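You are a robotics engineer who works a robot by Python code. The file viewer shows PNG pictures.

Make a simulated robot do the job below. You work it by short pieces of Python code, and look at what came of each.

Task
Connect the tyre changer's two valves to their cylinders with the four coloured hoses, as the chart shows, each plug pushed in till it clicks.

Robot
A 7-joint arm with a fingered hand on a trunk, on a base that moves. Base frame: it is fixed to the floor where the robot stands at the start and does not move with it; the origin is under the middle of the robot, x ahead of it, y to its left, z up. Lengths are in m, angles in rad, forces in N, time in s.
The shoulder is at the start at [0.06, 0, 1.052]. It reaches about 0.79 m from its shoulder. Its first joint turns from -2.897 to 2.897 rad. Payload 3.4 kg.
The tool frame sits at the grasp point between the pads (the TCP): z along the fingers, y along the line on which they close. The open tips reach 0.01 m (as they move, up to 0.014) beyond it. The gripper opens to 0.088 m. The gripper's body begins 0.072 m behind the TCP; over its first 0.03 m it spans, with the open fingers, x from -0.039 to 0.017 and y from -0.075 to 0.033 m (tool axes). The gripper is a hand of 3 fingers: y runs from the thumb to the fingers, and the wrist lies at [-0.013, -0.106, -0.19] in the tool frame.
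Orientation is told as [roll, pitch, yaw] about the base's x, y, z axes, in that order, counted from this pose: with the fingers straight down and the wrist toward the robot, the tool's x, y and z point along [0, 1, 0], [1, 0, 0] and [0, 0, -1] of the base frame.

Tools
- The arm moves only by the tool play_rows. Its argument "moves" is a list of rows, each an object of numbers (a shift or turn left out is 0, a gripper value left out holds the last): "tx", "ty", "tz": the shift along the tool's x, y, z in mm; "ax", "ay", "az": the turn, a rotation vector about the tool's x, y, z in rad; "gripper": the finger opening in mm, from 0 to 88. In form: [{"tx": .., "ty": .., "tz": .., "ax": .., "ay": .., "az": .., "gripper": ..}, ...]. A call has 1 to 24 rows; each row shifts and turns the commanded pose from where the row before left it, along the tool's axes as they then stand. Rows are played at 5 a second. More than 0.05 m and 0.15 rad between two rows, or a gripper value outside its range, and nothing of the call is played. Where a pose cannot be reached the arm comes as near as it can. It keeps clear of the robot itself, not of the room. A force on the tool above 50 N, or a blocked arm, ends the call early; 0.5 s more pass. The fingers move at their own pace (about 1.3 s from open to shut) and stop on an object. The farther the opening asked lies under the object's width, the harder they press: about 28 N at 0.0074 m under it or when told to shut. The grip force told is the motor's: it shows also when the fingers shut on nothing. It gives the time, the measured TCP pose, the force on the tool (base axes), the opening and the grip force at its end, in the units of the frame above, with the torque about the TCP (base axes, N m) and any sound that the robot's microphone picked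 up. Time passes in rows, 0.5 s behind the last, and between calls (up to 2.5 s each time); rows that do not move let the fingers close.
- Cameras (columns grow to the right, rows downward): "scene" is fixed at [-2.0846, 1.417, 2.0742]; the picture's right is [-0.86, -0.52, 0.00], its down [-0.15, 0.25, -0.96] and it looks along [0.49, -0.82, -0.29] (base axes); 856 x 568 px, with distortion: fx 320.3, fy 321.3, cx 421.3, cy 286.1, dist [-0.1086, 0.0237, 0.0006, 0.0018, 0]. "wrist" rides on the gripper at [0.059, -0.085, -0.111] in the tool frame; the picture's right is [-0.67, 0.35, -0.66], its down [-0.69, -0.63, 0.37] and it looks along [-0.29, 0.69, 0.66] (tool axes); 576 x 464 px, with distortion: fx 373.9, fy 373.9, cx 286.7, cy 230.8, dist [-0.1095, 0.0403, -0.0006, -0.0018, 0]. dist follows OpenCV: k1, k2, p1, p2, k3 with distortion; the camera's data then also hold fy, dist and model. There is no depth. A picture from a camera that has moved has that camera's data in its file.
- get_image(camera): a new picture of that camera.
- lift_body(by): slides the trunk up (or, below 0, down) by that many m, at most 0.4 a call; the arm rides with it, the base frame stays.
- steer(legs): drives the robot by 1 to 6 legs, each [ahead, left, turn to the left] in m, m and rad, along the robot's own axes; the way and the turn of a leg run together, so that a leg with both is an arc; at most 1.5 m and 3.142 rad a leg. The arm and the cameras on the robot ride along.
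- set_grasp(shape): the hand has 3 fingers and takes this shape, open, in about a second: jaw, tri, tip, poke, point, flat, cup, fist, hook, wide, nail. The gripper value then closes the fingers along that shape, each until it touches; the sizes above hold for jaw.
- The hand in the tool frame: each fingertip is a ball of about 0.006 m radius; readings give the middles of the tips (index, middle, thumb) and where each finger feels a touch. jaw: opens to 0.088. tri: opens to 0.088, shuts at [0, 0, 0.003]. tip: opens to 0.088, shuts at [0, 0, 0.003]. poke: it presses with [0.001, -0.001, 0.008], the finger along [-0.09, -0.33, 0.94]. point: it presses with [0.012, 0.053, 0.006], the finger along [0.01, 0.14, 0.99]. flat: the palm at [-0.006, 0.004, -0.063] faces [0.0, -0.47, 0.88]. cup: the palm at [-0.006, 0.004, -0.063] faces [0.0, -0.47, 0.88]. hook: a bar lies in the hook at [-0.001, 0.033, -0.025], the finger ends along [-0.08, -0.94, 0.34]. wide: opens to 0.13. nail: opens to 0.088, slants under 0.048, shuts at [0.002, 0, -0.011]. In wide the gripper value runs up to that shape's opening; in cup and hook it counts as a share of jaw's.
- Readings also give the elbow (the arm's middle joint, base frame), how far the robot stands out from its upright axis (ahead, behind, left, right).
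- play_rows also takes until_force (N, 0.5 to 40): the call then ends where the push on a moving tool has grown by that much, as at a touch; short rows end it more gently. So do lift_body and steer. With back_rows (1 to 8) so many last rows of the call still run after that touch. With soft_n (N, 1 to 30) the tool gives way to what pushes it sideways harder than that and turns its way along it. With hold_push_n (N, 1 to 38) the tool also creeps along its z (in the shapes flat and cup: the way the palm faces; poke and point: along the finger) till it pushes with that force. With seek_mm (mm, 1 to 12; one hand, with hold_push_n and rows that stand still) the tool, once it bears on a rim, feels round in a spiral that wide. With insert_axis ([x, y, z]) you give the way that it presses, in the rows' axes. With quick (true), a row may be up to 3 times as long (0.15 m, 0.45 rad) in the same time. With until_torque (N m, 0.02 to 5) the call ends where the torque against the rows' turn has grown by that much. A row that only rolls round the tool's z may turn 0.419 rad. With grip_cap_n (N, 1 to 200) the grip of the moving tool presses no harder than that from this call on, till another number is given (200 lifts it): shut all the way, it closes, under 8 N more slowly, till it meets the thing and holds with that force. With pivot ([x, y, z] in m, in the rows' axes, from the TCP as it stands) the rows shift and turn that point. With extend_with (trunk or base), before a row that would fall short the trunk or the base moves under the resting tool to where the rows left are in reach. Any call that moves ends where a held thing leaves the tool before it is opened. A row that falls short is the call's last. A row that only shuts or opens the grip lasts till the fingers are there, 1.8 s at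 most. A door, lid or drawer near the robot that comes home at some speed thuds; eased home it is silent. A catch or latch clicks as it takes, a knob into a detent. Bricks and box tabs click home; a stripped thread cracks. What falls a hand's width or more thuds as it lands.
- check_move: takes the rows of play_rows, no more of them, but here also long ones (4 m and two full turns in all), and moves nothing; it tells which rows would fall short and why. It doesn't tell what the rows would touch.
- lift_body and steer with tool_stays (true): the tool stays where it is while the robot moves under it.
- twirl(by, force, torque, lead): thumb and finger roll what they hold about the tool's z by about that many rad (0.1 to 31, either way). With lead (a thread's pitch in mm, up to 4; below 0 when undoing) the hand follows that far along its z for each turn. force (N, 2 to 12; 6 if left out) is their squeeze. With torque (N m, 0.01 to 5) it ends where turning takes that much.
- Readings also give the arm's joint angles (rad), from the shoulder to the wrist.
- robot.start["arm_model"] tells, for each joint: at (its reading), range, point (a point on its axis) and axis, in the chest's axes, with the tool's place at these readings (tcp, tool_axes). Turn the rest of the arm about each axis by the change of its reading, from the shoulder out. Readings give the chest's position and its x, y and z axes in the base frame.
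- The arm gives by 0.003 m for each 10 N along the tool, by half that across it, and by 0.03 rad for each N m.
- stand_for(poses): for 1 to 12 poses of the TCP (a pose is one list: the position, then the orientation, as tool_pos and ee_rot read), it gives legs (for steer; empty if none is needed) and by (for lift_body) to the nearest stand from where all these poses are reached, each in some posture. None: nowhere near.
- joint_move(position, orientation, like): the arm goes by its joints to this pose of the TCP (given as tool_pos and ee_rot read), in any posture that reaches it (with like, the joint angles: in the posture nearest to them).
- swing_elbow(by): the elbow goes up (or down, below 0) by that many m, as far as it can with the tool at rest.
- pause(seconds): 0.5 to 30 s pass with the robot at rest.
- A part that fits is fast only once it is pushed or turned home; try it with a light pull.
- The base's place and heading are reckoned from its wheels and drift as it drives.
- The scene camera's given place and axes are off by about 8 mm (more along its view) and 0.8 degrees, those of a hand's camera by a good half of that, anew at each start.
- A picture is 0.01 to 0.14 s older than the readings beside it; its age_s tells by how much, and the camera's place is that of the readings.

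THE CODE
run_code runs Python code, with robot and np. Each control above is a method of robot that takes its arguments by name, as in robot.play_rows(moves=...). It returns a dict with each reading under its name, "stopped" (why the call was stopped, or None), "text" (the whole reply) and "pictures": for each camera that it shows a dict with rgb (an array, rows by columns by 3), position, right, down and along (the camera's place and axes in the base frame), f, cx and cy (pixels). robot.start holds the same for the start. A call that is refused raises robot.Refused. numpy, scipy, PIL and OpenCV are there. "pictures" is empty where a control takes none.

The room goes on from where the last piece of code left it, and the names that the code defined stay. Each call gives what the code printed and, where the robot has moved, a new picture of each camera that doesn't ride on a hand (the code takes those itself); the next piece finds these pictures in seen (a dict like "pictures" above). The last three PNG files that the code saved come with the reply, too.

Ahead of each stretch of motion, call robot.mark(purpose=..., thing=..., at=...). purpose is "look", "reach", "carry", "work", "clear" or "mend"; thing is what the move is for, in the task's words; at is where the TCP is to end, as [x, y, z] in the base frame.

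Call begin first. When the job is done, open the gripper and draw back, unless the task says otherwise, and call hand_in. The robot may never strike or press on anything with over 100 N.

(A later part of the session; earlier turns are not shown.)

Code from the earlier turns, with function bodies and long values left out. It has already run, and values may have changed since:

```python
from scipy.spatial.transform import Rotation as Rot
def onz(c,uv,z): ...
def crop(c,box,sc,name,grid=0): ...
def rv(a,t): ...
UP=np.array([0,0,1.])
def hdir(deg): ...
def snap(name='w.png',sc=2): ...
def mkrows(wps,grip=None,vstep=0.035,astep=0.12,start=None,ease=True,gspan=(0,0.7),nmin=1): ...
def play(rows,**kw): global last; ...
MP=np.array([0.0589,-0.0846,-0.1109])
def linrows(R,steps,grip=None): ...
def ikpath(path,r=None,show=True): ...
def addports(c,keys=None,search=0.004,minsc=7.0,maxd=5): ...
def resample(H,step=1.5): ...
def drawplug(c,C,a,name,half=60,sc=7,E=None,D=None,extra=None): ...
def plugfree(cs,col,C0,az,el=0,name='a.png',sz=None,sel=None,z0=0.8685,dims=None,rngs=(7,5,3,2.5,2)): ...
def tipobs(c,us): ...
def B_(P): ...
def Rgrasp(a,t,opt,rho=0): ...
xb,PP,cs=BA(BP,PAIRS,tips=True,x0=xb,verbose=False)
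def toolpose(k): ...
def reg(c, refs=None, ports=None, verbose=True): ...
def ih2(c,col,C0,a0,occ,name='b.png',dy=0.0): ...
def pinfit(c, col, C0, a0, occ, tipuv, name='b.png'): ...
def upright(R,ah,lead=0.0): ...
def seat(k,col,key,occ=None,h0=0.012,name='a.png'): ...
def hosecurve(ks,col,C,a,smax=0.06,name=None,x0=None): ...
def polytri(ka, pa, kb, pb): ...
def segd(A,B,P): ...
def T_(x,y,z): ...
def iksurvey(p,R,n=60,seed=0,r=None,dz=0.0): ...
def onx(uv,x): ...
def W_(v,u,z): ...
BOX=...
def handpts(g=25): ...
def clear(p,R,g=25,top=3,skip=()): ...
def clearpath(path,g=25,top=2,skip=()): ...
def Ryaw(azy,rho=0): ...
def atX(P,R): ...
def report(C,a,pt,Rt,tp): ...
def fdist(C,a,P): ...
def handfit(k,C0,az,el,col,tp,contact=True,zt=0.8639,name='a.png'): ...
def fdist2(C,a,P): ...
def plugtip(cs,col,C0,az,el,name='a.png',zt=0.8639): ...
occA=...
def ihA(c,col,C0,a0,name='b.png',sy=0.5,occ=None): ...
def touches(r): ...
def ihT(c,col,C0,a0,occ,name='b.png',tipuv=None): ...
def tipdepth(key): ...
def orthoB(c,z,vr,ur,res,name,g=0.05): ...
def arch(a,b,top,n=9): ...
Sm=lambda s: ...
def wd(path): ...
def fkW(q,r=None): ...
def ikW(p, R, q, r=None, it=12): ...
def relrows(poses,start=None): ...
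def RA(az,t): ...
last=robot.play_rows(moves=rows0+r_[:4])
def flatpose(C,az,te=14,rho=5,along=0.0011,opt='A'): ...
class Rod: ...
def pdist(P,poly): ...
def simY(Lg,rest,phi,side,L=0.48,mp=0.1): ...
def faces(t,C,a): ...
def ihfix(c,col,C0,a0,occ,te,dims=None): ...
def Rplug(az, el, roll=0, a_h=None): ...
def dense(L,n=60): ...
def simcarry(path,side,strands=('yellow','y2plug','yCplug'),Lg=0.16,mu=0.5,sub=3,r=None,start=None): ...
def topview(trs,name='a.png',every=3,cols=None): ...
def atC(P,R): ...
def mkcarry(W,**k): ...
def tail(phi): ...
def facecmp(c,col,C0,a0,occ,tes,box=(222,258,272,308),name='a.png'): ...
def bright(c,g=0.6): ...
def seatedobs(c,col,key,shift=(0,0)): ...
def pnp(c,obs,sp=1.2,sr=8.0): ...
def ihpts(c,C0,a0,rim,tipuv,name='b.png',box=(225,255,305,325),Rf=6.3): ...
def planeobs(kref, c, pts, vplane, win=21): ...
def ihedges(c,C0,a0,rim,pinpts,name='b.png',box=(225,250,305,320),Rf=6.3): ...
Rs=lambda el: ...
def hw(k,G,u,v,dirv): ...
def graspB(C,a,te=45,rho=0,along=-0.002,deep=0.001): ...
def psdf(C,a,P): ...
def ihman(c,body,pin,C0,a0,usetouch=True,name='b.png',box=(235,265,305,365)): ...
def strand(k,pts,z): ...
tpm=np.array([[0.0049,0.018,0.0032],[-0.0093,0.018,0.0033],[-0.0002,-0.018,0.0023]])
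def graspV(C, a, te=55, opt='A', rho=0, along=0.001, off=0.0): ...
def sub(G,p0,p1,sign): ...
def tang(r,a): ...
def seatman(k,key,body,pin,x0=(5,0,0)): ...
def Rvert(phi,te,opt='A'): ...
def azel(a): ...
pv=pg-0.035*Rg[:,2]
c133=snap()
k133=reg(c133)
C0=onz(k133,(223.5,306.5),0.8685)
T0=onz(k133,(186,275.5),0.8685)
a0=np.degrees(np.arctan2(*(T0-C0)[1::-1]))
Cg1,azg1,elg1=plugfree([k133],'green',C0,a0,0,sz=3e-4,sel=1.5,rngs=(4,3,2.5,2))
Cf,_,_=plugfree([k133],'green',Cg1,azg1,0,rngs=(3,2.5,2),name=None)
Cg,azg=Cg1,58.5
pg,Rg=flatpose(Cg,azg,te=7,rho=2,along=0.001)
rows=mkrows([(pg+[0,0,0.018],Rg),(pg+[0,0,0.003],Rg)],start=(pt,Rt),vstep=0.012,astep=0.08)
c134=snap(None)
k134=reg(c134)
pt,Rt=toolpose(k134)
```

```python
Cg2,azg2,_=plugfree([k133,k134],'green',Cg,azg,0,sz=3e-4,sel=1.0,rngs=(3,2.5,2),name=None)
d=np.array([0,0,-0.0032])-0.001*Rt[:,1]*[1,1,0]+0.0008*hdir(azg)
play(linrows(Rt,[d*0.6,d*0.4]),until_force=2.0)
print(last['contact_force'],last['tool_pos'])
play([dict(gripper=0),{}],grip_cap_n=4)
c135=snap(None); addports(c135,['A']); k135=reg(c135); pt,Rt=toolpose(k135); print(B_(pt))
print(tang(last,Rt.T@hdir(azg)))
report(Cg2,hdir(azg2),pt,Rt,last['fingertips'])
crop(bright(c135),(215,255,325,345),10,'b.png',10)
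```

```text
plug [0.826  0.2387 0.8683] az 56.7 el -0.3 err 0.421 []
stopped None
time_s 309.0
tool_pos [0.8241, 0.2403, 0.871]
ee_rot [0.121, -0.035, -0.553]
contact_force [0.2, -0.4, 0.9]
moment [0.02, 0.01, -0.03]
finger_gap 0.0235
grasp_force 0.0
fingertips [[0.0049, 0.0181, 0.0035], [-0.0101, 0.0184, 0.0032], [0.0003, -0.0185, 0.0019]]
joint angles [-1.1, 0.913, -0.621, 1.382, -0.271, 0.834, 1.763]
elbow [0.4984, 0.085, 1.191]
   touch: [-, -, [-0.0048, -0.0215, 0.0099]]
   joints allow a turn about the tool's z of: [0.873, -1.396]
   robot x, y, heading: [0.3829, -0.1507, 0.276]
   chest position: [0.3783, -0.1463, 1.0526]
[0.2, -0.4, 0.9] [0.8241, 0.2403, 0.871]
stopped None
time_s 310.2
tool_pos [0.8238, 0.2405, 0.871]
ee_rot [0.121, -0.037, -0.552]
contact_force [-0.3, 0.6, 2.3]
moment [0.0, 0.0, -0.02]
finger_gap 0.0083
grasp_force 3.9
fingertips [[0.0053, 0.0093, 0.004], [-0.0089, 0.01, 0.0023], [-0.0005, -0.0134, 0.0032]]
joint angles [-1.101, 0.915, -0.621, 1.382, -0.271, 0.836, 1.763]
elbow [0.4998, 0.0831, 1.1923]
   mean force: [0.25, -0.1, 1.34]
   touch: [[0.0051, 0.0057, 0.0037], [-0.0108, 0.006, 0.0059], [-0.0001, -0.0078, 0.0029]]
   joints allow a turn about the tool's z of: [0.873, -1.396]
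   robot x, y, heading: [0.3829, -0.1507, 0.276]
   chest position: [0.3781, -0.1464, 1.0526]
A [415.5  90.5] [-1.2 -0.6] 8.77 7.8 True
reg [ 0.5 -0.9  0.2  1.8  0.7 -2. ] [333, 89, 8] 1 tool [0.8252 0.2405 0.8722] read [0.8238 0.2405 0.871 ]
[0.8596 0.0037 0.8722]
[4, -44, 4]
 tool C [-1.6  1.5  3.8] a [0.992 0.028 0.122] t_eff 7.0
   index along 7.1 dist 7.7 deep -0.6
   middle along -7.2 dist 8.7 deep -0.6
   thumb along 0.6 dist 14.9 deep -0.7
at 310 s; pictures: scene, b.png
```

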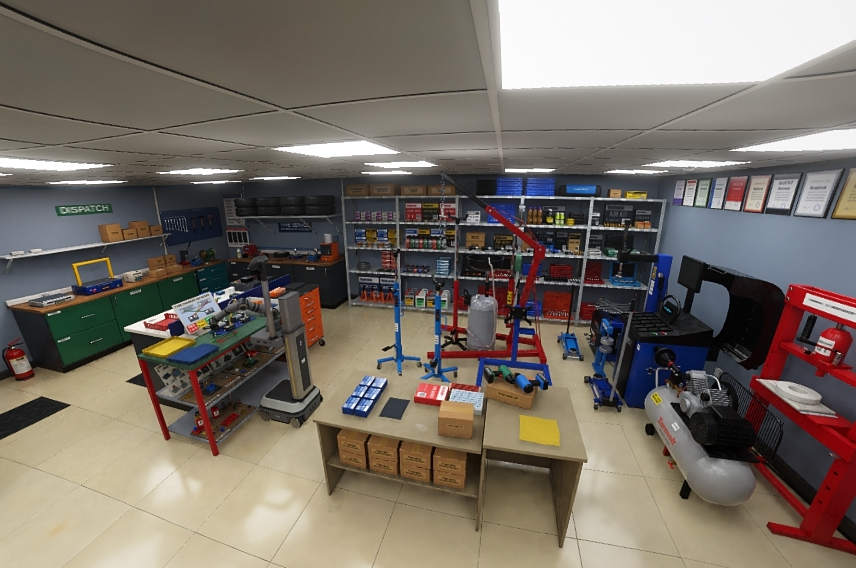

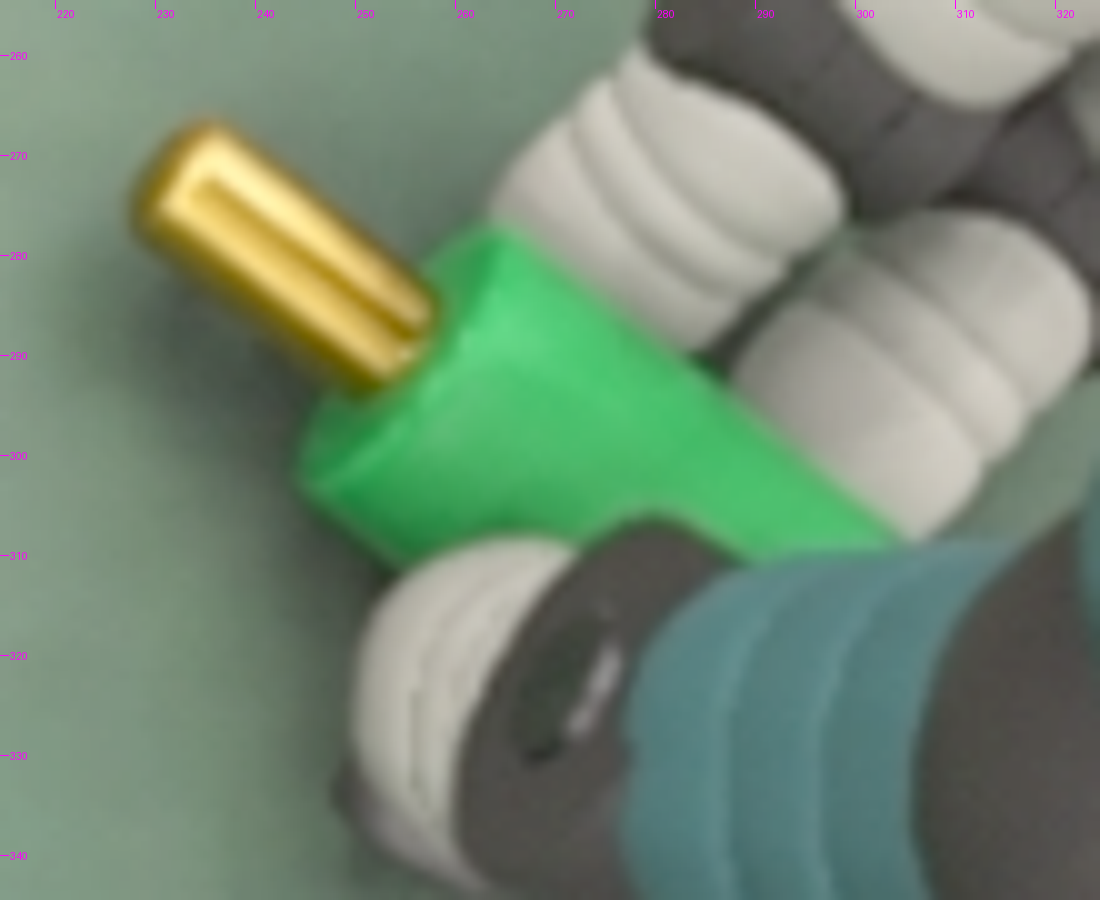

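```python
play([dict(gripper=0),{}],grip_cap_n=12)
c136=snap(None); addports(c136,['A']); k136=reg(c136); pt,Rt=toolpose(k136)
a0=Rt.T@hdir(azg); print(tang(last,a0))
Ch,ah=ihT(c136,'green',np.array([-0.0016,-0.001,0.003]),a0,occA)
print(azel(Rt@ah),B_(pt+Rt@Ch))
```

```text
stopped None
time_s 310.9
tool_pos [0.824, 0.2403, 0.8707]
ee_rot [0.121, -0.034, -0.556]
contact_force [-0.6, -0.6, 0.1]
moment [0.01, 0.01, 0.04]
finger_gap 0.0086
grasp_force 11.8
fingertips [[0.0038, 0.0082, 0.0035], [-0.0101, 0.0105, 0.0036], [-0.0005, -0.012, 0.0031]]
joint angles [-1.1, 0.915, -0.621, 1.382, -0.271, 0.834, 1.763]
elbow [0.4998, 0.0831, 1.1923]
   mean force: [0.03, 0.19, 0.72]
   touch: [[0.0041, 0.0052, 0.0032], [-0.0103, 0.0063, 0.0035], [0.0001, -0.008, 0.0026]]
   joints allow a turn about the tool's z of: [0.873, -1.396]
   robot x, y, heading: [0.3829, -0.1507, 0.276]
   chest position: [0.3782, -0.1463, 1.0526]
A [415.9  90.1] [-1.  -0.7] 8.79 7.9 True
reg [ 0.8 -0.9  0.1  0.8  1.1 -2.8] [273, 323, 99] 1 tool [0.8256 0.2403 0.8719] read [0.824  0.2403 0.8707]
[6, 1, 8]
inhand 0.321 C [-2.2 -1.   3.7] a [ 0.996 -0.09   0.001] t_eff 0.1 tip [21.9 -3.2  3.8] res [-0.1  0.2  1.3 -0.1  0.9  0.4]
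(48, 7) [0.858  0.0029 0.868 ]
at 311 s; pictures: scene, b.png
```

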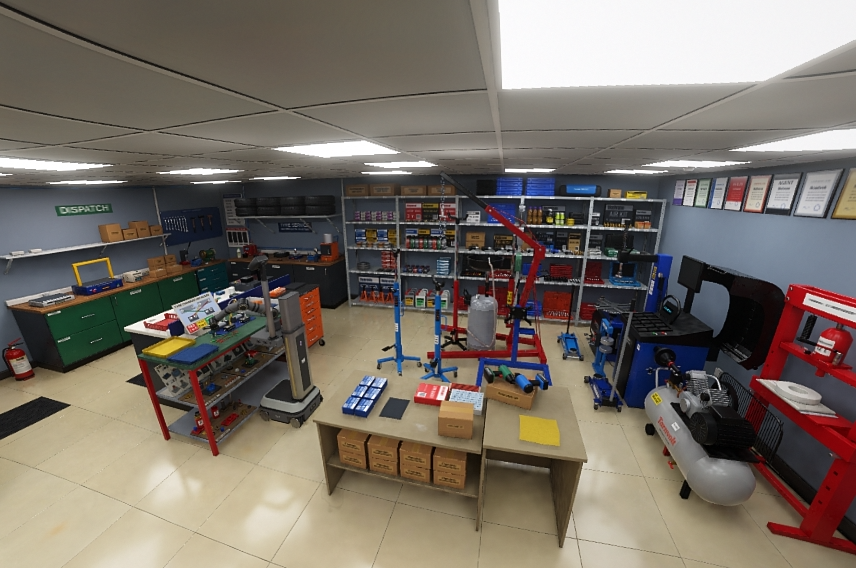

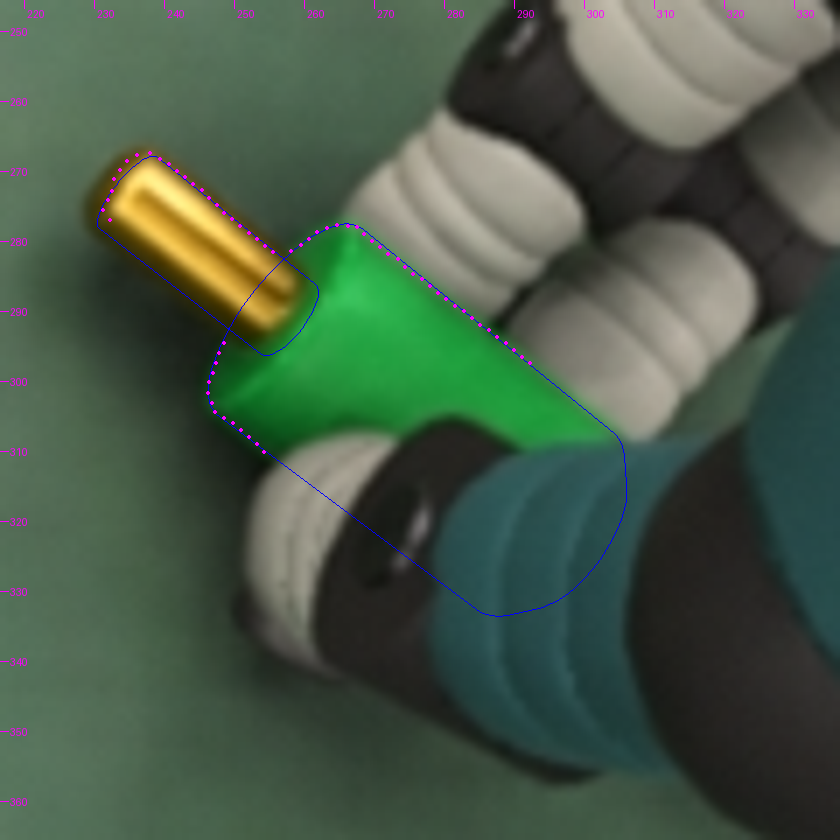

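```python
ah=np.array([0.993,-0.06,0.08]); ah/=np.linalg.norm(ah); Ch=np.array([-0.002,-0.001,0.0034])
print(azel(Rt@ah))
W=[(0.861,0.003,0.885,52,0),(0.878,0.0,0.915,85,-10),(0.905,-0.03,0.95,105,-42),(0.94,-0.08,0.968,108,-75),(0.9595,-0.1097,0.965,108,-90)]
rows,path=mkcarry(W,vstep=0.025,astep=0.11); print(len(rows)); clearpath(path,g=10,skip=()); wd(path); ikpath(path)
print(robot.check_move(moves=rows[:24])['text'])
```

```text
(46, 2)
23
[0.861  0.0035 0.879 ] [(np.float64(7.6), 'table', 'middle'), (np.float64(31.6), 'plate', 'middle')]
[0.8632 0.0036 0.8894] [(np.float64(18.0), 'table', 'middle'), (np.float64(39.1), 'plate', 'middle')]
[0.8658 0.0036 0.8964] [(np.float64(25.5), 'table', 'middle'), (np.float64(44.6), 'plate', 'middle')]
[0.8683 0.0036 0.9019] [(np.float64(31.3), 'table', 'middle'), (np.float64(48.4), 'plate', 'middle')]
[0.871  0.0036 0.9064] [(np.float64(36.0), 'table', 'index'), (np.float64(51.5), 'plate', 'middle')]
[0.8738 0.0033 0.9104] [(np.float64(39.9), 'table', 'index'), (np.float64(54.6), 'plate', 'middle')]
[0.8768 0.0028 0.9146] [(np.float64(43.9), 'table', 'index'), (np.float64(56.3), 'rodA', 'middle')]
[0.8802 0.0018 0.9195] [(np.float64(48.6), 'table', 'index'), (np.float64(59.1), 'rodA', 'middle')]
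[ 8.837e-01 -3.000e-04  9.250e-01] [(np.float64(54.0), 'table', 'index'), (np.float64(61.4), 'rodA', 'middle')]
[ 0.8874 -0.0038  0.9307] [(np.float64(59.5), 'table', 'index'), (np.float64(61.2), 'rodA', 'middle')]
[ 0.8913 -0.0084  0.9364] [(np.float64(59.3), 'rodA', 'middle'), (np.float64(65.0), 'table', 'index')]
[ 0.8954 -0.0137  0.9419] [(np.float64(57.5), 'rodA', 'middle'), (np.float64(68.8), 'cylAB', 'middle')]
[ 0.8998 -0.0195  0.9468] [(np.float64(56.2), 'rodA', 'middle'), (np.float64(65.6), 'cylAB', 'middle')]
[ 0.9045 -0.0255  0.951 ] [(np.float64(55.5), 'rodA', 'middle'), (np.float64(62.9), 'cylAB', 'middle')]
[ 0.9097 -0.032   0.9548] [(np.float64(52.9), 'rodA', 'index'), (np.float64(60.0), 'cylAB', 'middle')]
[ 0.9153 -0.0398  0.9586] [(np.float64(50.0), 'rodA', 'index'), (np.float64(54.4), 'cylAB', 'thumb')]
[ 0.9215 -0.0486  0.9622] [(np.float64(48.2), 'cylAB', 'thumb'), (np.float64(48.5), 'rodA', 'index')]
[ 0.9279 -0.0582  0.965 ] [(np.float64(43.0), 'cylAB', 'thumb'), (np.float64(48.7), 'rodA', 'index')]
[ 0.9347 -0.0683  0.9669] [(np.float64(38.5), 'cylAB', 'thumb'), (np.float64(47.8), 'chart', 'middle')]
[ 0.9416 -0.0786  0.9673] [(np.float64(34.7), 'cylAB', 'thumb'), (np.float64(41.7), 'chart', 'middle')]
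[ 0.9491 -0.0899  0.9663] [(np.float64(30.1), 'cylAB', 'index'), (np.float64(34.8), 'chart', 'middle')]
[ 0.9558 -0.1003  0.9646] [(np.float64(23.1), 'table', 'cam'), (np.float64(27.8), 'cylAB', 'index')]
[ 0.9595 -0.106   0.9633] [(np.float64(15.5), 'table', 'cam'), (np.float64(24.4), 'chart', 'index')]
wrist-shoulder [0.484, 0.484, 0.482, 0.48, 0.479, 0.478, 0.477, 0.478, 0.484, 0.488, 0.491, 0.493, 0.494, 0.494, 0.497, 0.499, 0.501, 0.502, 0.503, 0.504, 0.506, 0.508, 0.509]
[-1.11  0.9  -0.65  1.38 -0.22  0.83  1.67] 0.0 0.0 elbow [0.5  0.08 1.19] wrist [0.72 0.27 1.06]
[-1.09  0.87 -0.64  1.38 -0.2   0.82  1.54] 0.0 0.0 elbow [0.5  0.08 1.2 ] wrist [0.72 0.26 1.08]
[-1.08  0.84 -0.64  1.4  -0.2   0.78  1.44] 0.0 0.0 elbow [0.5  0.07 1.21] wrist [0.72 0.26 1.08]
[-1.07  0.82 -0.63  1.41 -0.22  0.75  1.34] 0.0 0.0 elbow [0.5  0.07 1.21] wrist [0.73 0.25 1.09]
[-1.05  0.8  -0.61  1.42 -0.23  0.71  1.24] 0.0 0.0 elbow [0.5  0.07 1.21] wrist [0.73 0.25 1.09]
[-1.03  0.77 -0.59  1.43 -0.25  0.68  1.13] 0.0 0.0 elbow [0.51 0.06 1.22] wrist [0.73 0.24 1.1 ]
[-0.99  0.75 -0.55  1.43 -0.27  0.65  1.03] 0.0 0.0 elbow [0.51 0.05 1.22] wrist [0.73 0.24 1.1 ]
[-0.97  0.74 -0.52  1.42 -0.29  0.65  0.93] 0.0 0.0 elbow [0.52 0.05 1.23] wrist [0.74 0.24 1.11]
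[-0.98  0.76 -0.53  1.39 -0.34  0.68  0.89] 0.0 0.0 elbow [0.51 0.06 1.22] wrist [0.74 0.25 1.11]
[-0.99  0.77 -0.54  1.36 -0.38  0.71  0.84] 0.0 0.0 elbow [0.51 0.06 1.22] wrist [0.73 0.25 1.11]
[-1.    0.79 -0.55  1.34 -0.43  0.73  0.79] 0.0 0.0 elbow [0.51 0.06 1.22] wrist [0.73 0.26 1.11]
[-1.01  0.8  -0.56  1.33 -0.48  0.74  0.74] 0.0 0.0 elbow [0.51 0.06 1.21] wrist [0.73 0.26 1.11]
[-1.02  0.81 -0.57  1.32 -0.54  0.75  0.69] 0.0 0.0 elbow [0.51 0.07 1.21] wrist [0.73 0.26 1.11]
[-1.03  0.82 -0.58  1.32 -0.59  0.75  0.65] 0.0 0.0 elbow [0.51 0.07 1.21] wrist [0.73 0.26 1.11]
[-1.05  0.85 -0.61  1.3  -0.65  0.77  0.65] 0.0 0.0 elbow [0.51 0.07 1.2 ] wrist [0.73 0.27 1.1 ]
[-1.07  0.9  -0.64  1.28 -0.7   0.8   0.65] 0.0 0.0 elbow [0.51 0.08 1.19] wrist [0.73 0.27 1.09]
[-1.08  0.94 -0.68  1.27 -0.76  0.81  0.65] 0.0 0.0 elbow [0.5  0.09 1.18] wrist [0.73 0.28 1.08]
[-1.09  0.98 -0.71  1.26 -0.82  0.83  0.66] 0.0 0.0 elbow [0.5  0.09 1.18] wrist [0.73 0.28 1.06]
[-1.1   1.03 -0.74  1.26 -0.88  0.83  0.67] 0.0 0.0 elbow [0.5  0.1  1.16] wrist [0.73 0.28 1.05]
[-1.11  1.09 -0.77  1.25 -0.94  0.84  0.69] 0.0 0.0 elbow [0.5  0.1  1.15] wrist [0.74 0.27 1.03]
[-1.1   1.15 -0.8   1.24 -1.    0.86  0.71] 0.0 0.0 elbow [0.51 0.11 1.14] wrist [0.75 0.27 1.01]
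[-1.08  1.2  -0.82  1.22 -1.05  0.88  0.73] 0.0 0.0 elbow [0.51 0.11 1.12] wrist [0.75 0.26 0.99]
[-1.07  1.23 -0.82  1.21 -1.09  0.89  0.74] 0.0 0.0 elbow [0.52 0.11 1.12] wrist [0.76 0.26 0.98]
every row is in reach
fingertips at the last pose, as now bent (base frame): [[0.96, 0.166, 0.959], [0.961, 0.166, 0.973], [0.942, 0.156, 0.961]]
at 311 s; pictures: scene
```

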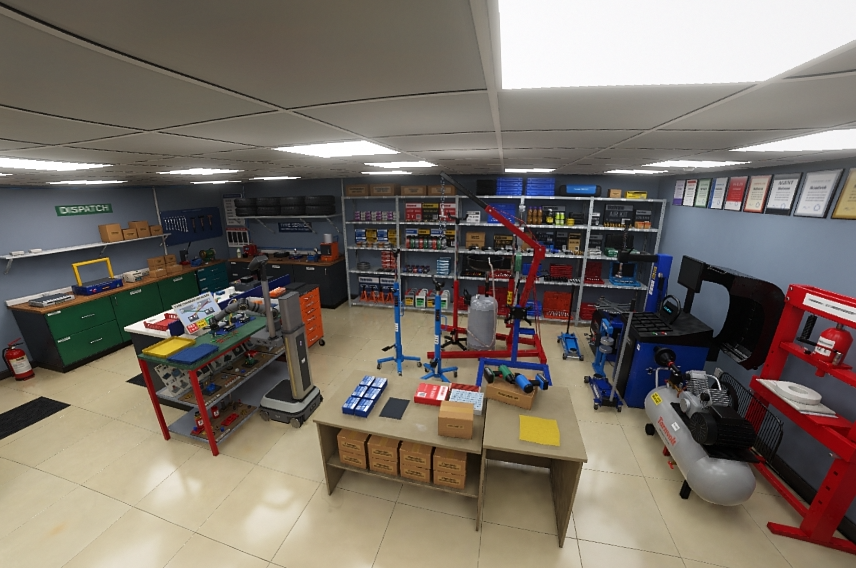

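```python
robot.mark(purpose='carry',thing='green hose plug to port A',at=[float(x) for x in PP['A']+[0,0,0.02]])
W=[(0.861,0.003,0.885,52,0),(0.878,0.0,0.915,85,-10),(0.905,-0.03,0.95,105,-42),(0.932,-0.068,0.968,108,-68)]
rows,path=mkcarry(W,vstep=0.022,astep=0.10); print(len(rows))
play(rows)
c137=snap(); addports(c137); k137=reg(c137); pt,Rt=toolpose(k137); print(B_(pt))
print(tang(last,ah))
C1,a1=ihT(c137,'green',Ch,ah,occA); print(azel(Rt@a1))
g=robot.get_image(camera='scene'); cs=g['pictures']['scene']; crop(cs,(190,275,285,355),11,'s.png',10)
```

```text
21
stopped None
time_s 315.5
tool_pos [0.9118, 0.1961, 0.9653]
ee_rot [-1.105, -0.06, 0.568]
contact_force [-0.4, 0.1, -0.5]
moment [0.06, -0.03, -0.04]
finger_gap 0.0068
grasp_force 11.4
fingertips [[0.0044, 0.007, 0.0035], [-0.0097, 0.0048, 0.0008], [-0.0016, -0.0069, 0.0011]]
joint angles [-1.075, 0.979, -0.667, 1.283, -0.935, 0.84, 0.705]
elbow [0.507, 0.0915, 1.1799]
   touch: [[0.0049, 0.0075, 0.0034], -, [-0.0019, -0.0053, 0.0023]]
   joints allow a turn about the tool's z of: [1.047, -1.222]
   robot x, y, heading: [0.3829, -0.1507, 0.276]
   chest position: [0.3783, -0.1462, 1.0526]
A [196.2 294.1] [ 5.  -3.9] 4.23 6.5 False
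B [155.8 416.5] [2.6 2.4] 6.94 6.1 False
reg [-0.7  0.3 -1.3  1.4  2.5 -0.8] [15, 20] 0 tool [0.9131 0.1962 0.9661] read [0.9118 0.1961 0.9653]
[ 0.9318 -0.063   0.9661]
[16, None, -37]
inhand 0.908 C [-3.3  1.4  5.4] a [ 0.988 -0.149  0.047] t_eff 2.7 tip [20.6 -2.2  6.5] res [-3.9  1.5 -1.6  0.8]
(120, -66)
at 318 s; pictures: scene, w.png, b.png, s.png
```

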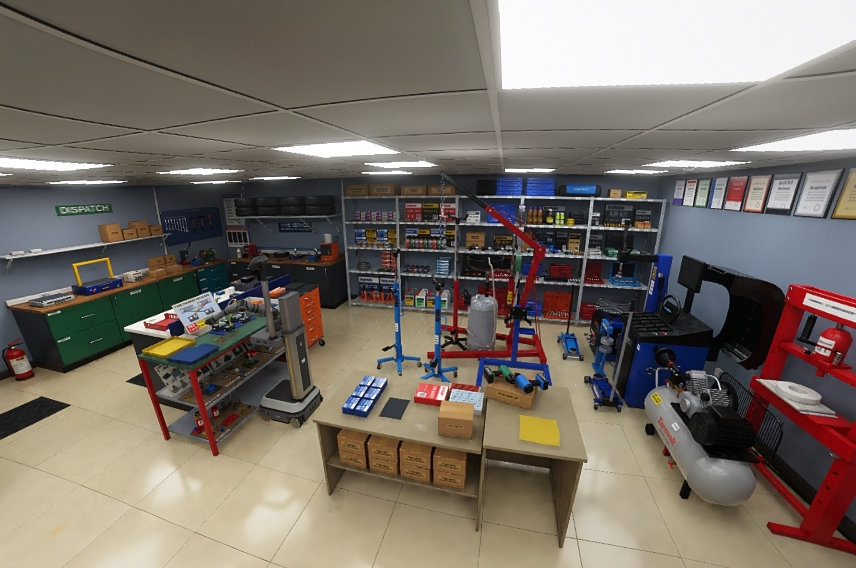

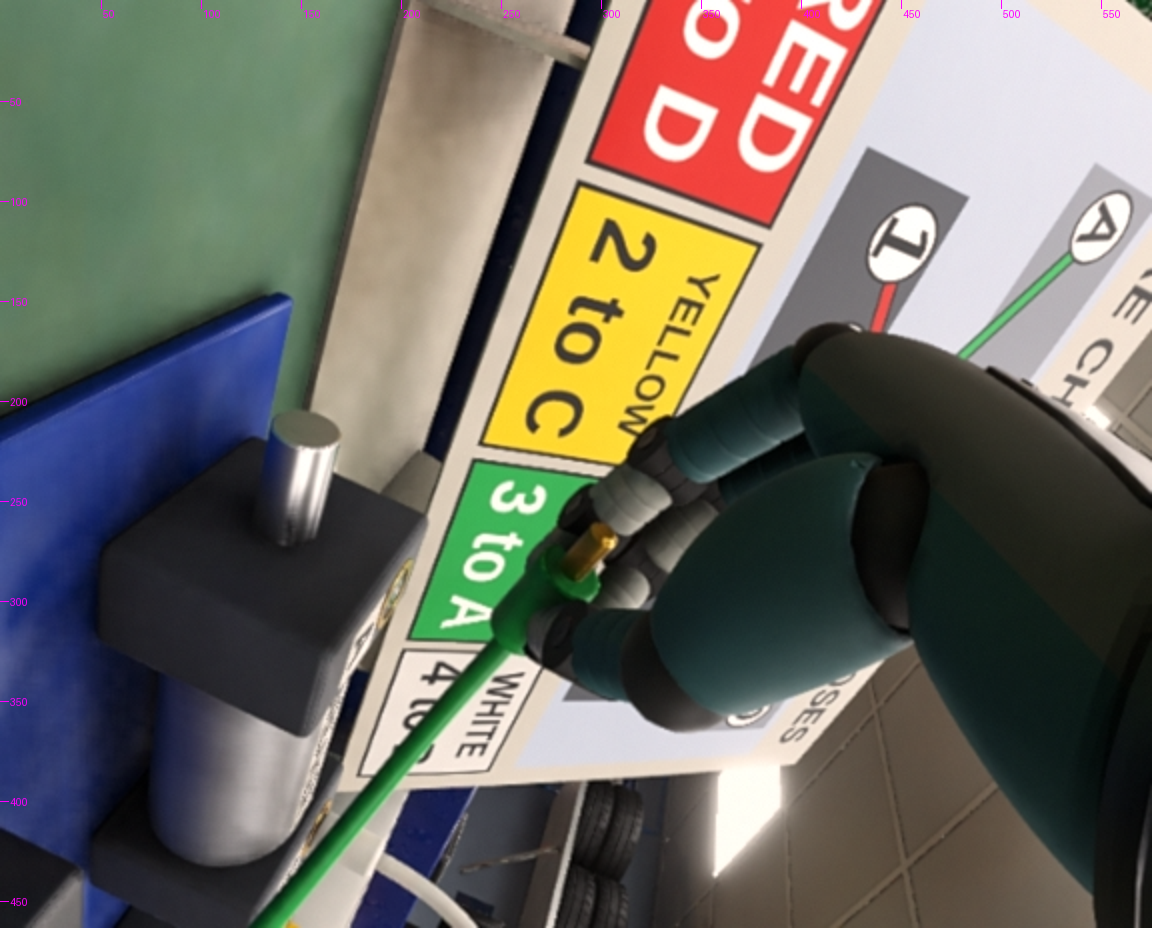

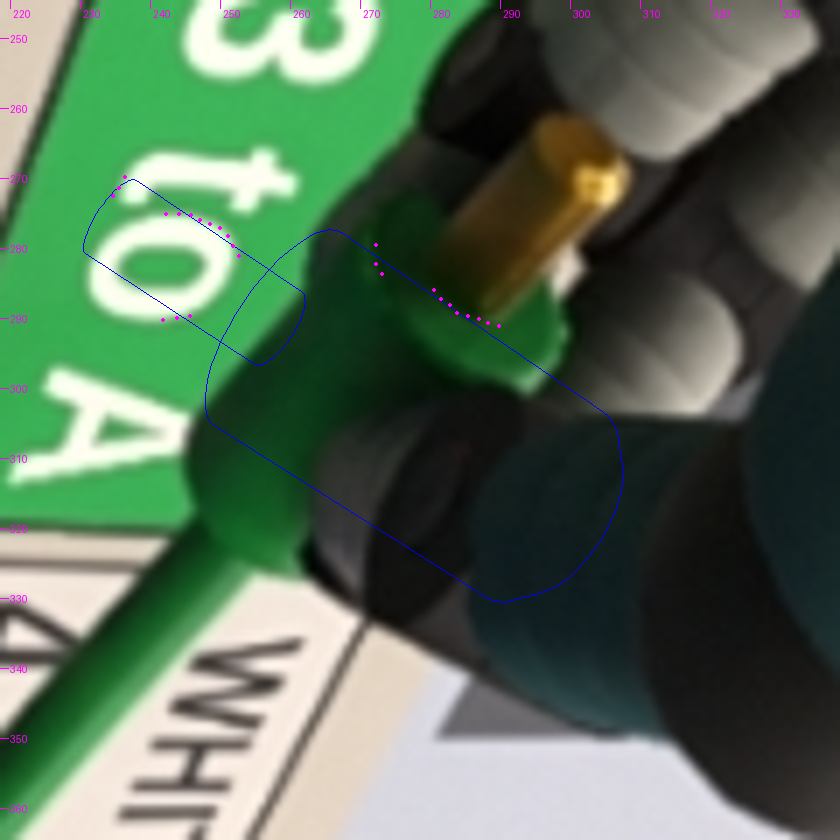

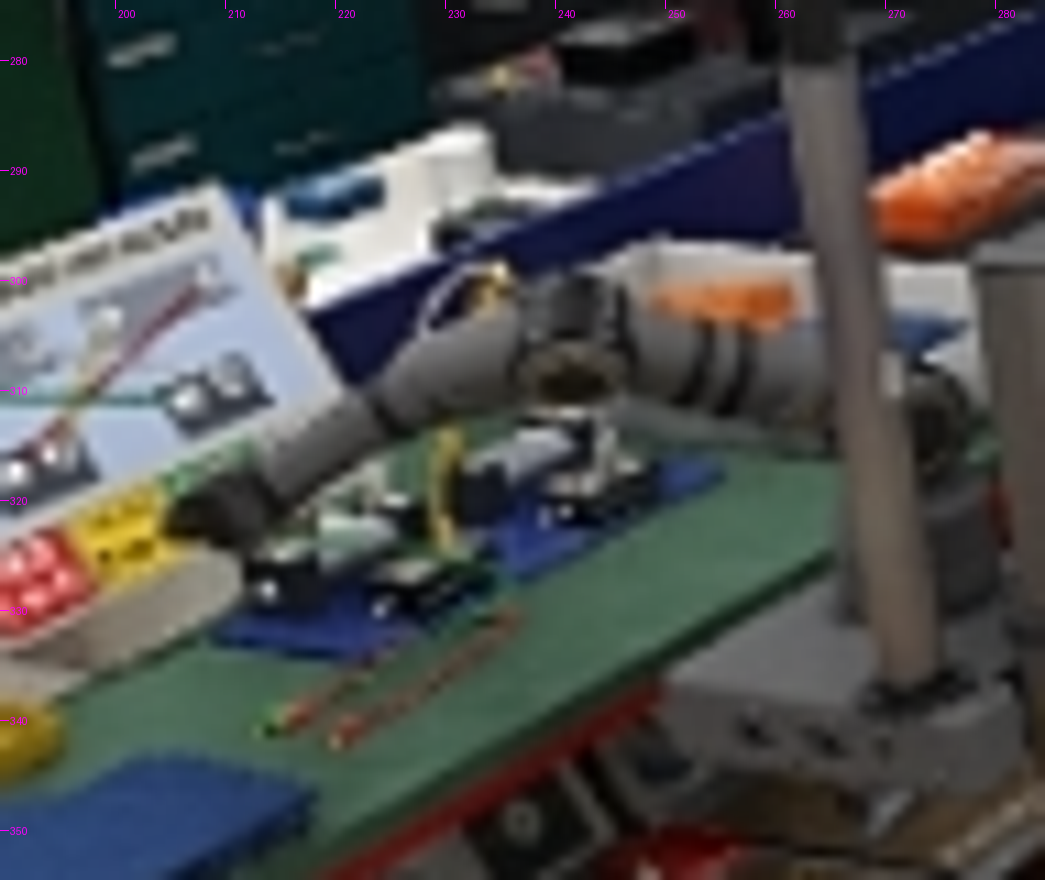

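```python
body=np.array([(245,310),(246,317),(254,326),(259,327),(248,302),(255,294),(297,295),(299.5,290),(271.5,274),(276,272.5)],float)
pin=np.array([(285,274),(290,268.5),(298,261),(304,263),(308,270),(301,278.5),(294,285.5)],float)
a0=np.array([0.3,-0.1,-0.95]); a0/=np.linalg.norm(a0)
Ch,ah=ihman(c137,body,pin,np.array([0.001,0.001,0.006]),a0,usetouch=False,box=(225,245,325,345))
print(azel(Rt@ah),B_(pt+Rt@Ch),[round(psdf(Ch,ah,np.array(P))*1e3,1) for P in last['fingertips']])
print('camera',B_(k137['position']))
crop(cs,(205,305,255,350),20,'s.png',5)
```

```text
C [ 2.1 -1.4  4. ] a [ 0.257  0.219 -0.941] te -74.7 tip [  8.3   3.9 -18.8] res [1.5 2.3 1.4] rms 1.5 sd [0.5 0.8 1.1 1.4 0.5]
(94, 12) [ 0.9314 -0.0659  0.9624] [np.float64(1.4), np.float64(6.8), np.float64(0.4)]
camera [0.8106 0.0351 0.9562]
at 318 s; pictures: b.png, s.png
```

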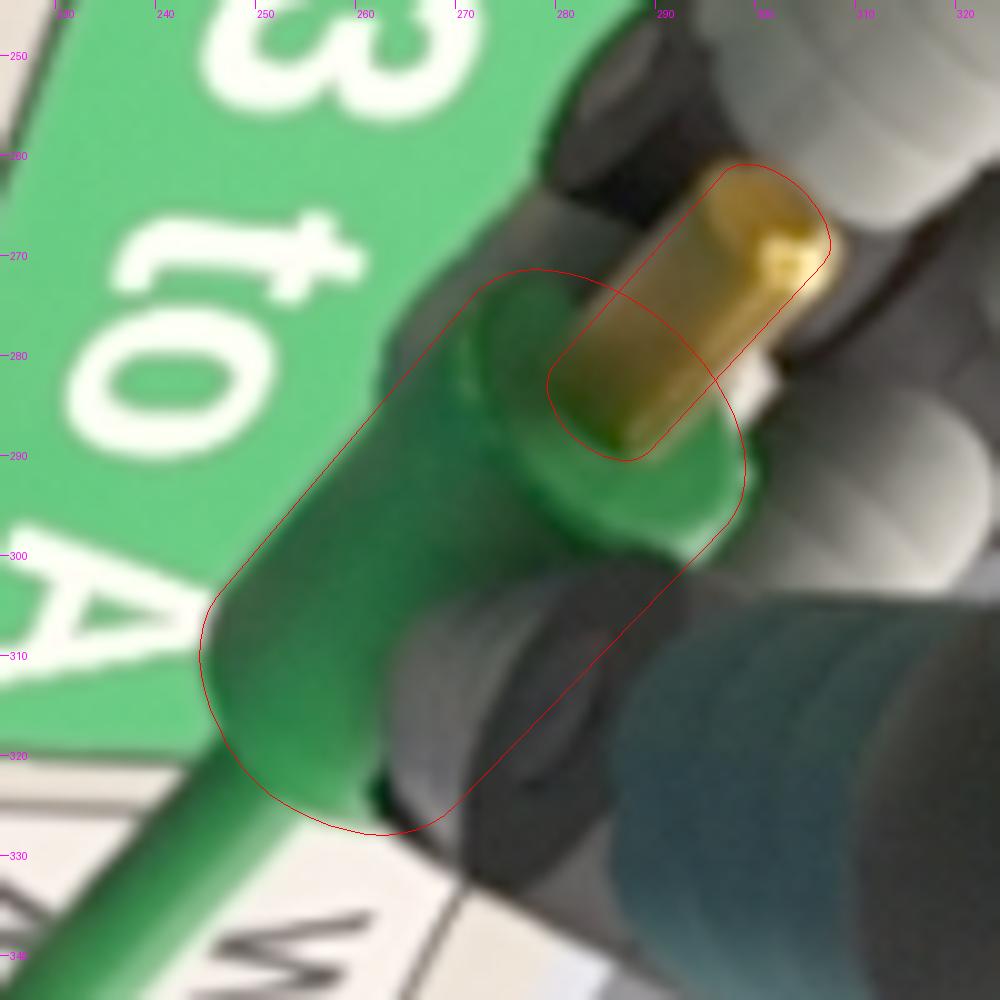

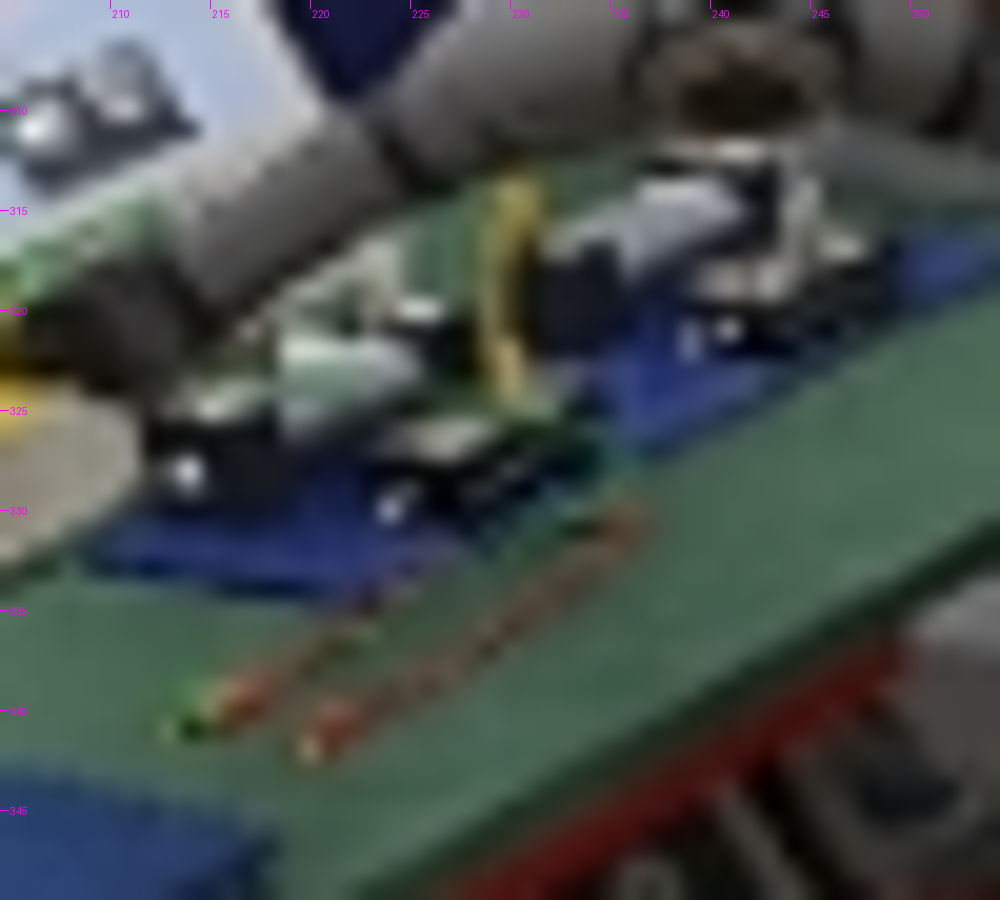

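```python
ah=np.array([0.27,0.12,-0.95]); ah/=np.linalg.norm(ah); print(azel(Rt@ah))
Ry=lambda d:rv(UP,np.radians(d))
wp=[atC(W_(0.893,-0.076,0.947),Ry(-5)@Rt),atC(W_(0.861,-0.090,0.925),Ry(-11)@Rt),atC(W_(0.856,-0.093,0.912),Ry(-12)@Rt)]
rows=mkrows(wp,start=(pt,Rt),vstep=0.012,astep=0.06); path=mkrows.path; print(len(rows)); clearpath(path,g=10,top=3); wd(path)
p,R=path[-1]; print(clear(p,R,25,4),B_(p+R@MP))
print(robot.check_move(moves=rows)['text'])
```

```text
(100, 11)
11
[ 0.9274 -0.0639  0.9648] [(np.float64(39.1), 'cylAB', 'thumb'), (np.float64(48.1), 'rodA', 'index'), (np.float64(54.9), 'chart', 'middle')]
[ 0.9192 -0.0657  0.962 ] [(np.float64(36.3), 'cylAB', 'thumb'), (np.float64(46.2), 'rodA', 'index'), (np.float64(62.7), 'chart', 'middle')]
[ 0.91   -0.0681  0.9584] [(np.float64(34.4), 'cylAB', 'index'), (np.float64(45.3), 'rodA', 'index'), (np.float64(65.7), 'table', 'cam')]
[ 0.901  -0.0707  0.9544] [(np.float64(29.7), 'cylAB', 'index'), (np.float64(45.2), 'rodA', 'index'), (np.float64(61.7), 'table', 'cam')]
[ 0.8924 -0.0736  0.9501] [(np.float64(26.2), 'cylAB', 'index'), (np.float64(44.8), 'rodA', 'index'), (np.float64(57.4), 'table', 'cam')]
[ 0.8836 -0.077   0.9455] [(np.float64(25.3), 'cylAB', 'index'), (np.float64(44.6), 'rodA', 'index'), (np.float64(52.8), 'table', 'cam')]
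[ 0.8748 -0.0808  0.9405] [(np.float64(27.4), 'cylAB', 'index'), (np.float64(44.3), 'rodA', 'index'), (np.float64(45.2), 'sp12', 'thumb')]
[ 0.8671 -0.0845  0.9347] [(np.float64(29.0), 'cylAB', 'index'), (np.float64(37.0), 'sp12', 'thumb'), (np.float64(42.0), 'table', 'cam')]
[ 0.8614 -0.0875  0.928 ] [(np.float64(29.2), 'sp12', 'thumb'), (np.float64(29.6), 'cylAB', 'index'), (np.float64(35.2), 'table', 'cam')]
[ 0.8582 -0.0894  0.9203] [(np.float64(21.4), 'sp12', 'thumb'), (np.float64(27.4), 'cylAB', 'middle'), (np.float64(27.6), 'table', 'cam')]
[ 0.8569 -0.0902  0.9157] [(np.float64(16.9), 'sp12', 'thumb'), (np.float64(23.0), 'table', 'cam'), (np.float64(26.0), 'cylAB', 'middle')]
wrist-shoulder [0.498, 0.494, 0.489, 0.485, 0.481, 0.477, 0.473, 0.471, 0.47, 0.469, 0.469]
[(np.float64(16.3), 'sp12', 'thumb'), (np.float64(23.0), 'table', 'cam'), (np.float64(23.5), 'cylAB', 'middle'), (np.float64(28.2), 'V12', 'thumb')] [0.7627 0.028  0.9078]
every row is in reach
fingertips at the last pose, as now bent (base frame): [[0.852, 0.15, 0.911], [0.856, 0.145, 0.924], [0.841, 0.145, 0.915]]
at 319 s; pictures: scene
```

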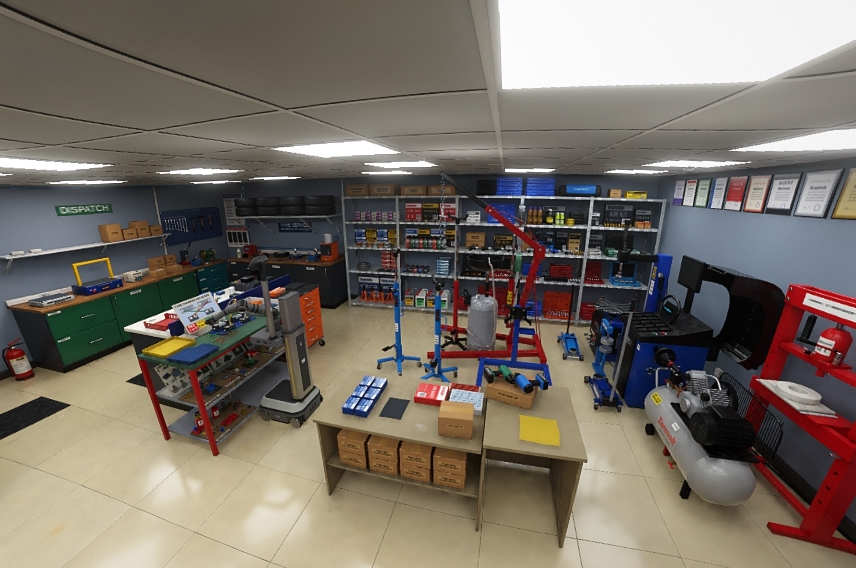

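```python
robot.mark(purpose='mend',thing='green hose plug, set down over the valve edge for a steeper grip',at=[float(x) for x in path[-1][0]])
play(rows)
c138=snap(); addports(c138); k138=reg(c138); pt,Rt=toolpose(k138); print(B_(pt))
g=robot.get_image(camera='scene'); cs=g['pictures']['scene']; crop(cs,(200,305,255,350),18,'s.png',5)
```

```text
stopped stopped in row 1: the held thing left the tool; the commanded pose is now the measured one
time_s 319.3
tool_pos [0.912, 0.1959, 0.9648]
ee_rot [-1.105, -0.06, 0.568]
contact_force [-0.1, 0.0, 0.3]
moment [0.0, -0.03, 0.01]
finger_gap 0.0001
grasp_force 12.0
fingertips [[0.0057, -0.0002, 0.0031], [-0.0092, 0.0019, 0.0015], [-0.0011, -0.0027, 0.0017]]
joint angles [-1.075, 0.981, -0.667, 1.283, -0.935, 0.838, 0.707]
elbow [0.5081, 0.0895, 1.1762]
   joints allow a turn about the tool's z of: [1.047, -1.222]
   robot x, y, heading: [0.3829, -0.1507, 0.276]
   chest position: [0.3783, -0.1463, 1.0526]
   stopped in row 1: the held thing left the tool; the commanded pose is now the measured one
A [194.1 300.3] [2.1 1.9] 0.0 7.0 False
B [158.2 414.2] [ 4.3 -0.4] 8.92 6.3 False
reg [-0.6  0.2 -1.2  1.6  1.8 -1.1] [17] 0 tool [0.9134 0.1961 0.9657] read [0.912  0.1959 0.9648]
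[ 0.932  -0.0633  0.9657]
at 319 s; pictures: scene, w.png, s.png
```

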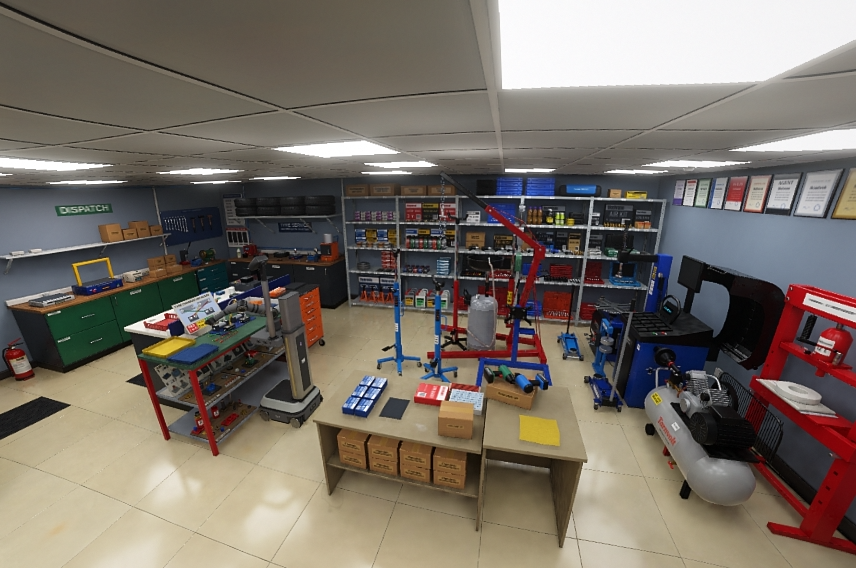

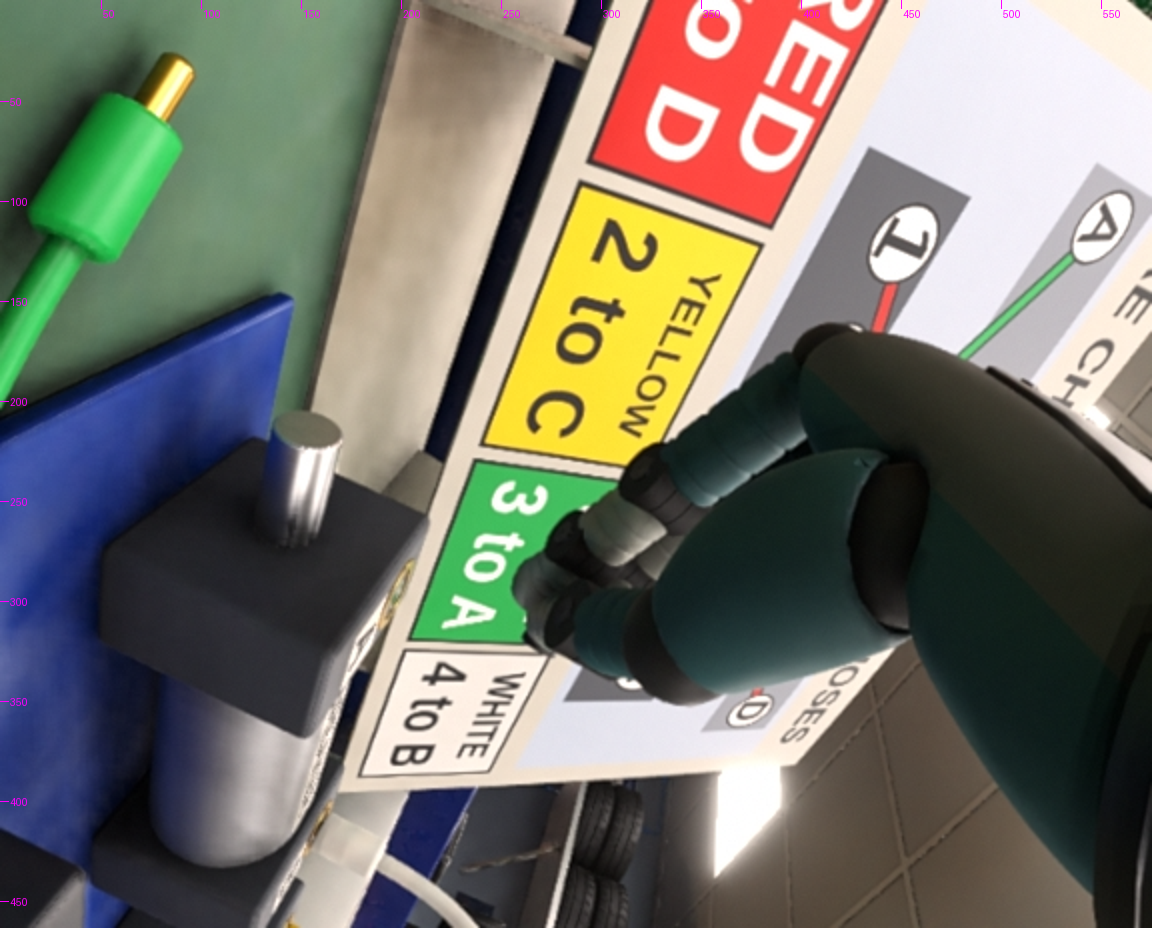

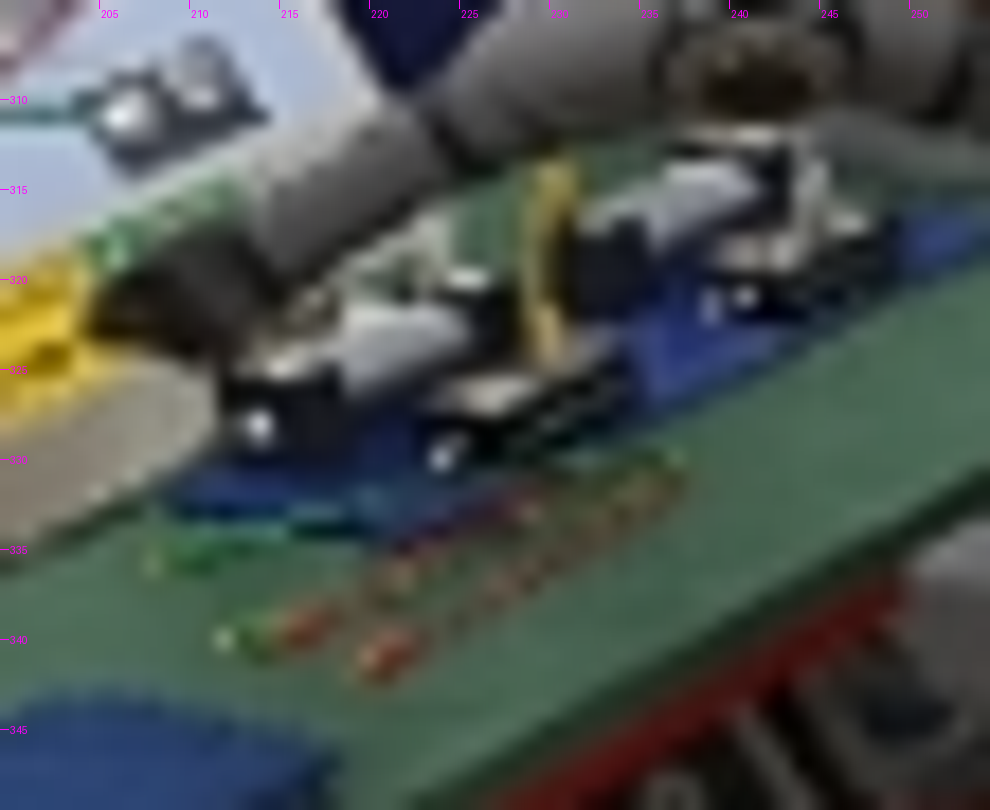

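```python
C0=onz(k138,(53,89),0.8685); T0=onz(k138,(89,31),0.8685); a0=np.degrees(np.arctan2(*(T0-C0)[1::-1])); print(B_(C0),a0,np.linalg.norm(T0-C0))
Cg,azg,elg=plugfree([k138],'green',C0,a0,0,sz=3e-4,sel=1.5,rngs=(4,3,2.5,2)); print(B_(Cg),azg-16)
Cf,_,_=plugfree([k138],'green',Cg,azg,0,rngs=(3,2.5,2),name=None); print(B_(Cf))
print([B_(onz(k138,u,0.866)) for u in ((35,125),(20,155),(2,188))])
```

```text
[ 0.9167 -0.012   0.8685] 68.06610182010824 0.023236497428282727
plug [0.884  0.2406 0.8689] az 65.9 el -1.2 err 0.325 []
[ 0.9161 -0.0124  0.8689] 49.94838269122532
plug [0.8831 0.2407 0.8696] az 64.5 el -2.5 err 0.275 []
[ 0.9153 -0.012   0.8696]
[array([ 0.9127, -0.0247,  0.866 ]), array([ 0.9067, -0.034 ,  0.866 ]), array([ 0.8995, -0.0439,  0.866 ])]
at 319 s; pictures: a.png
```

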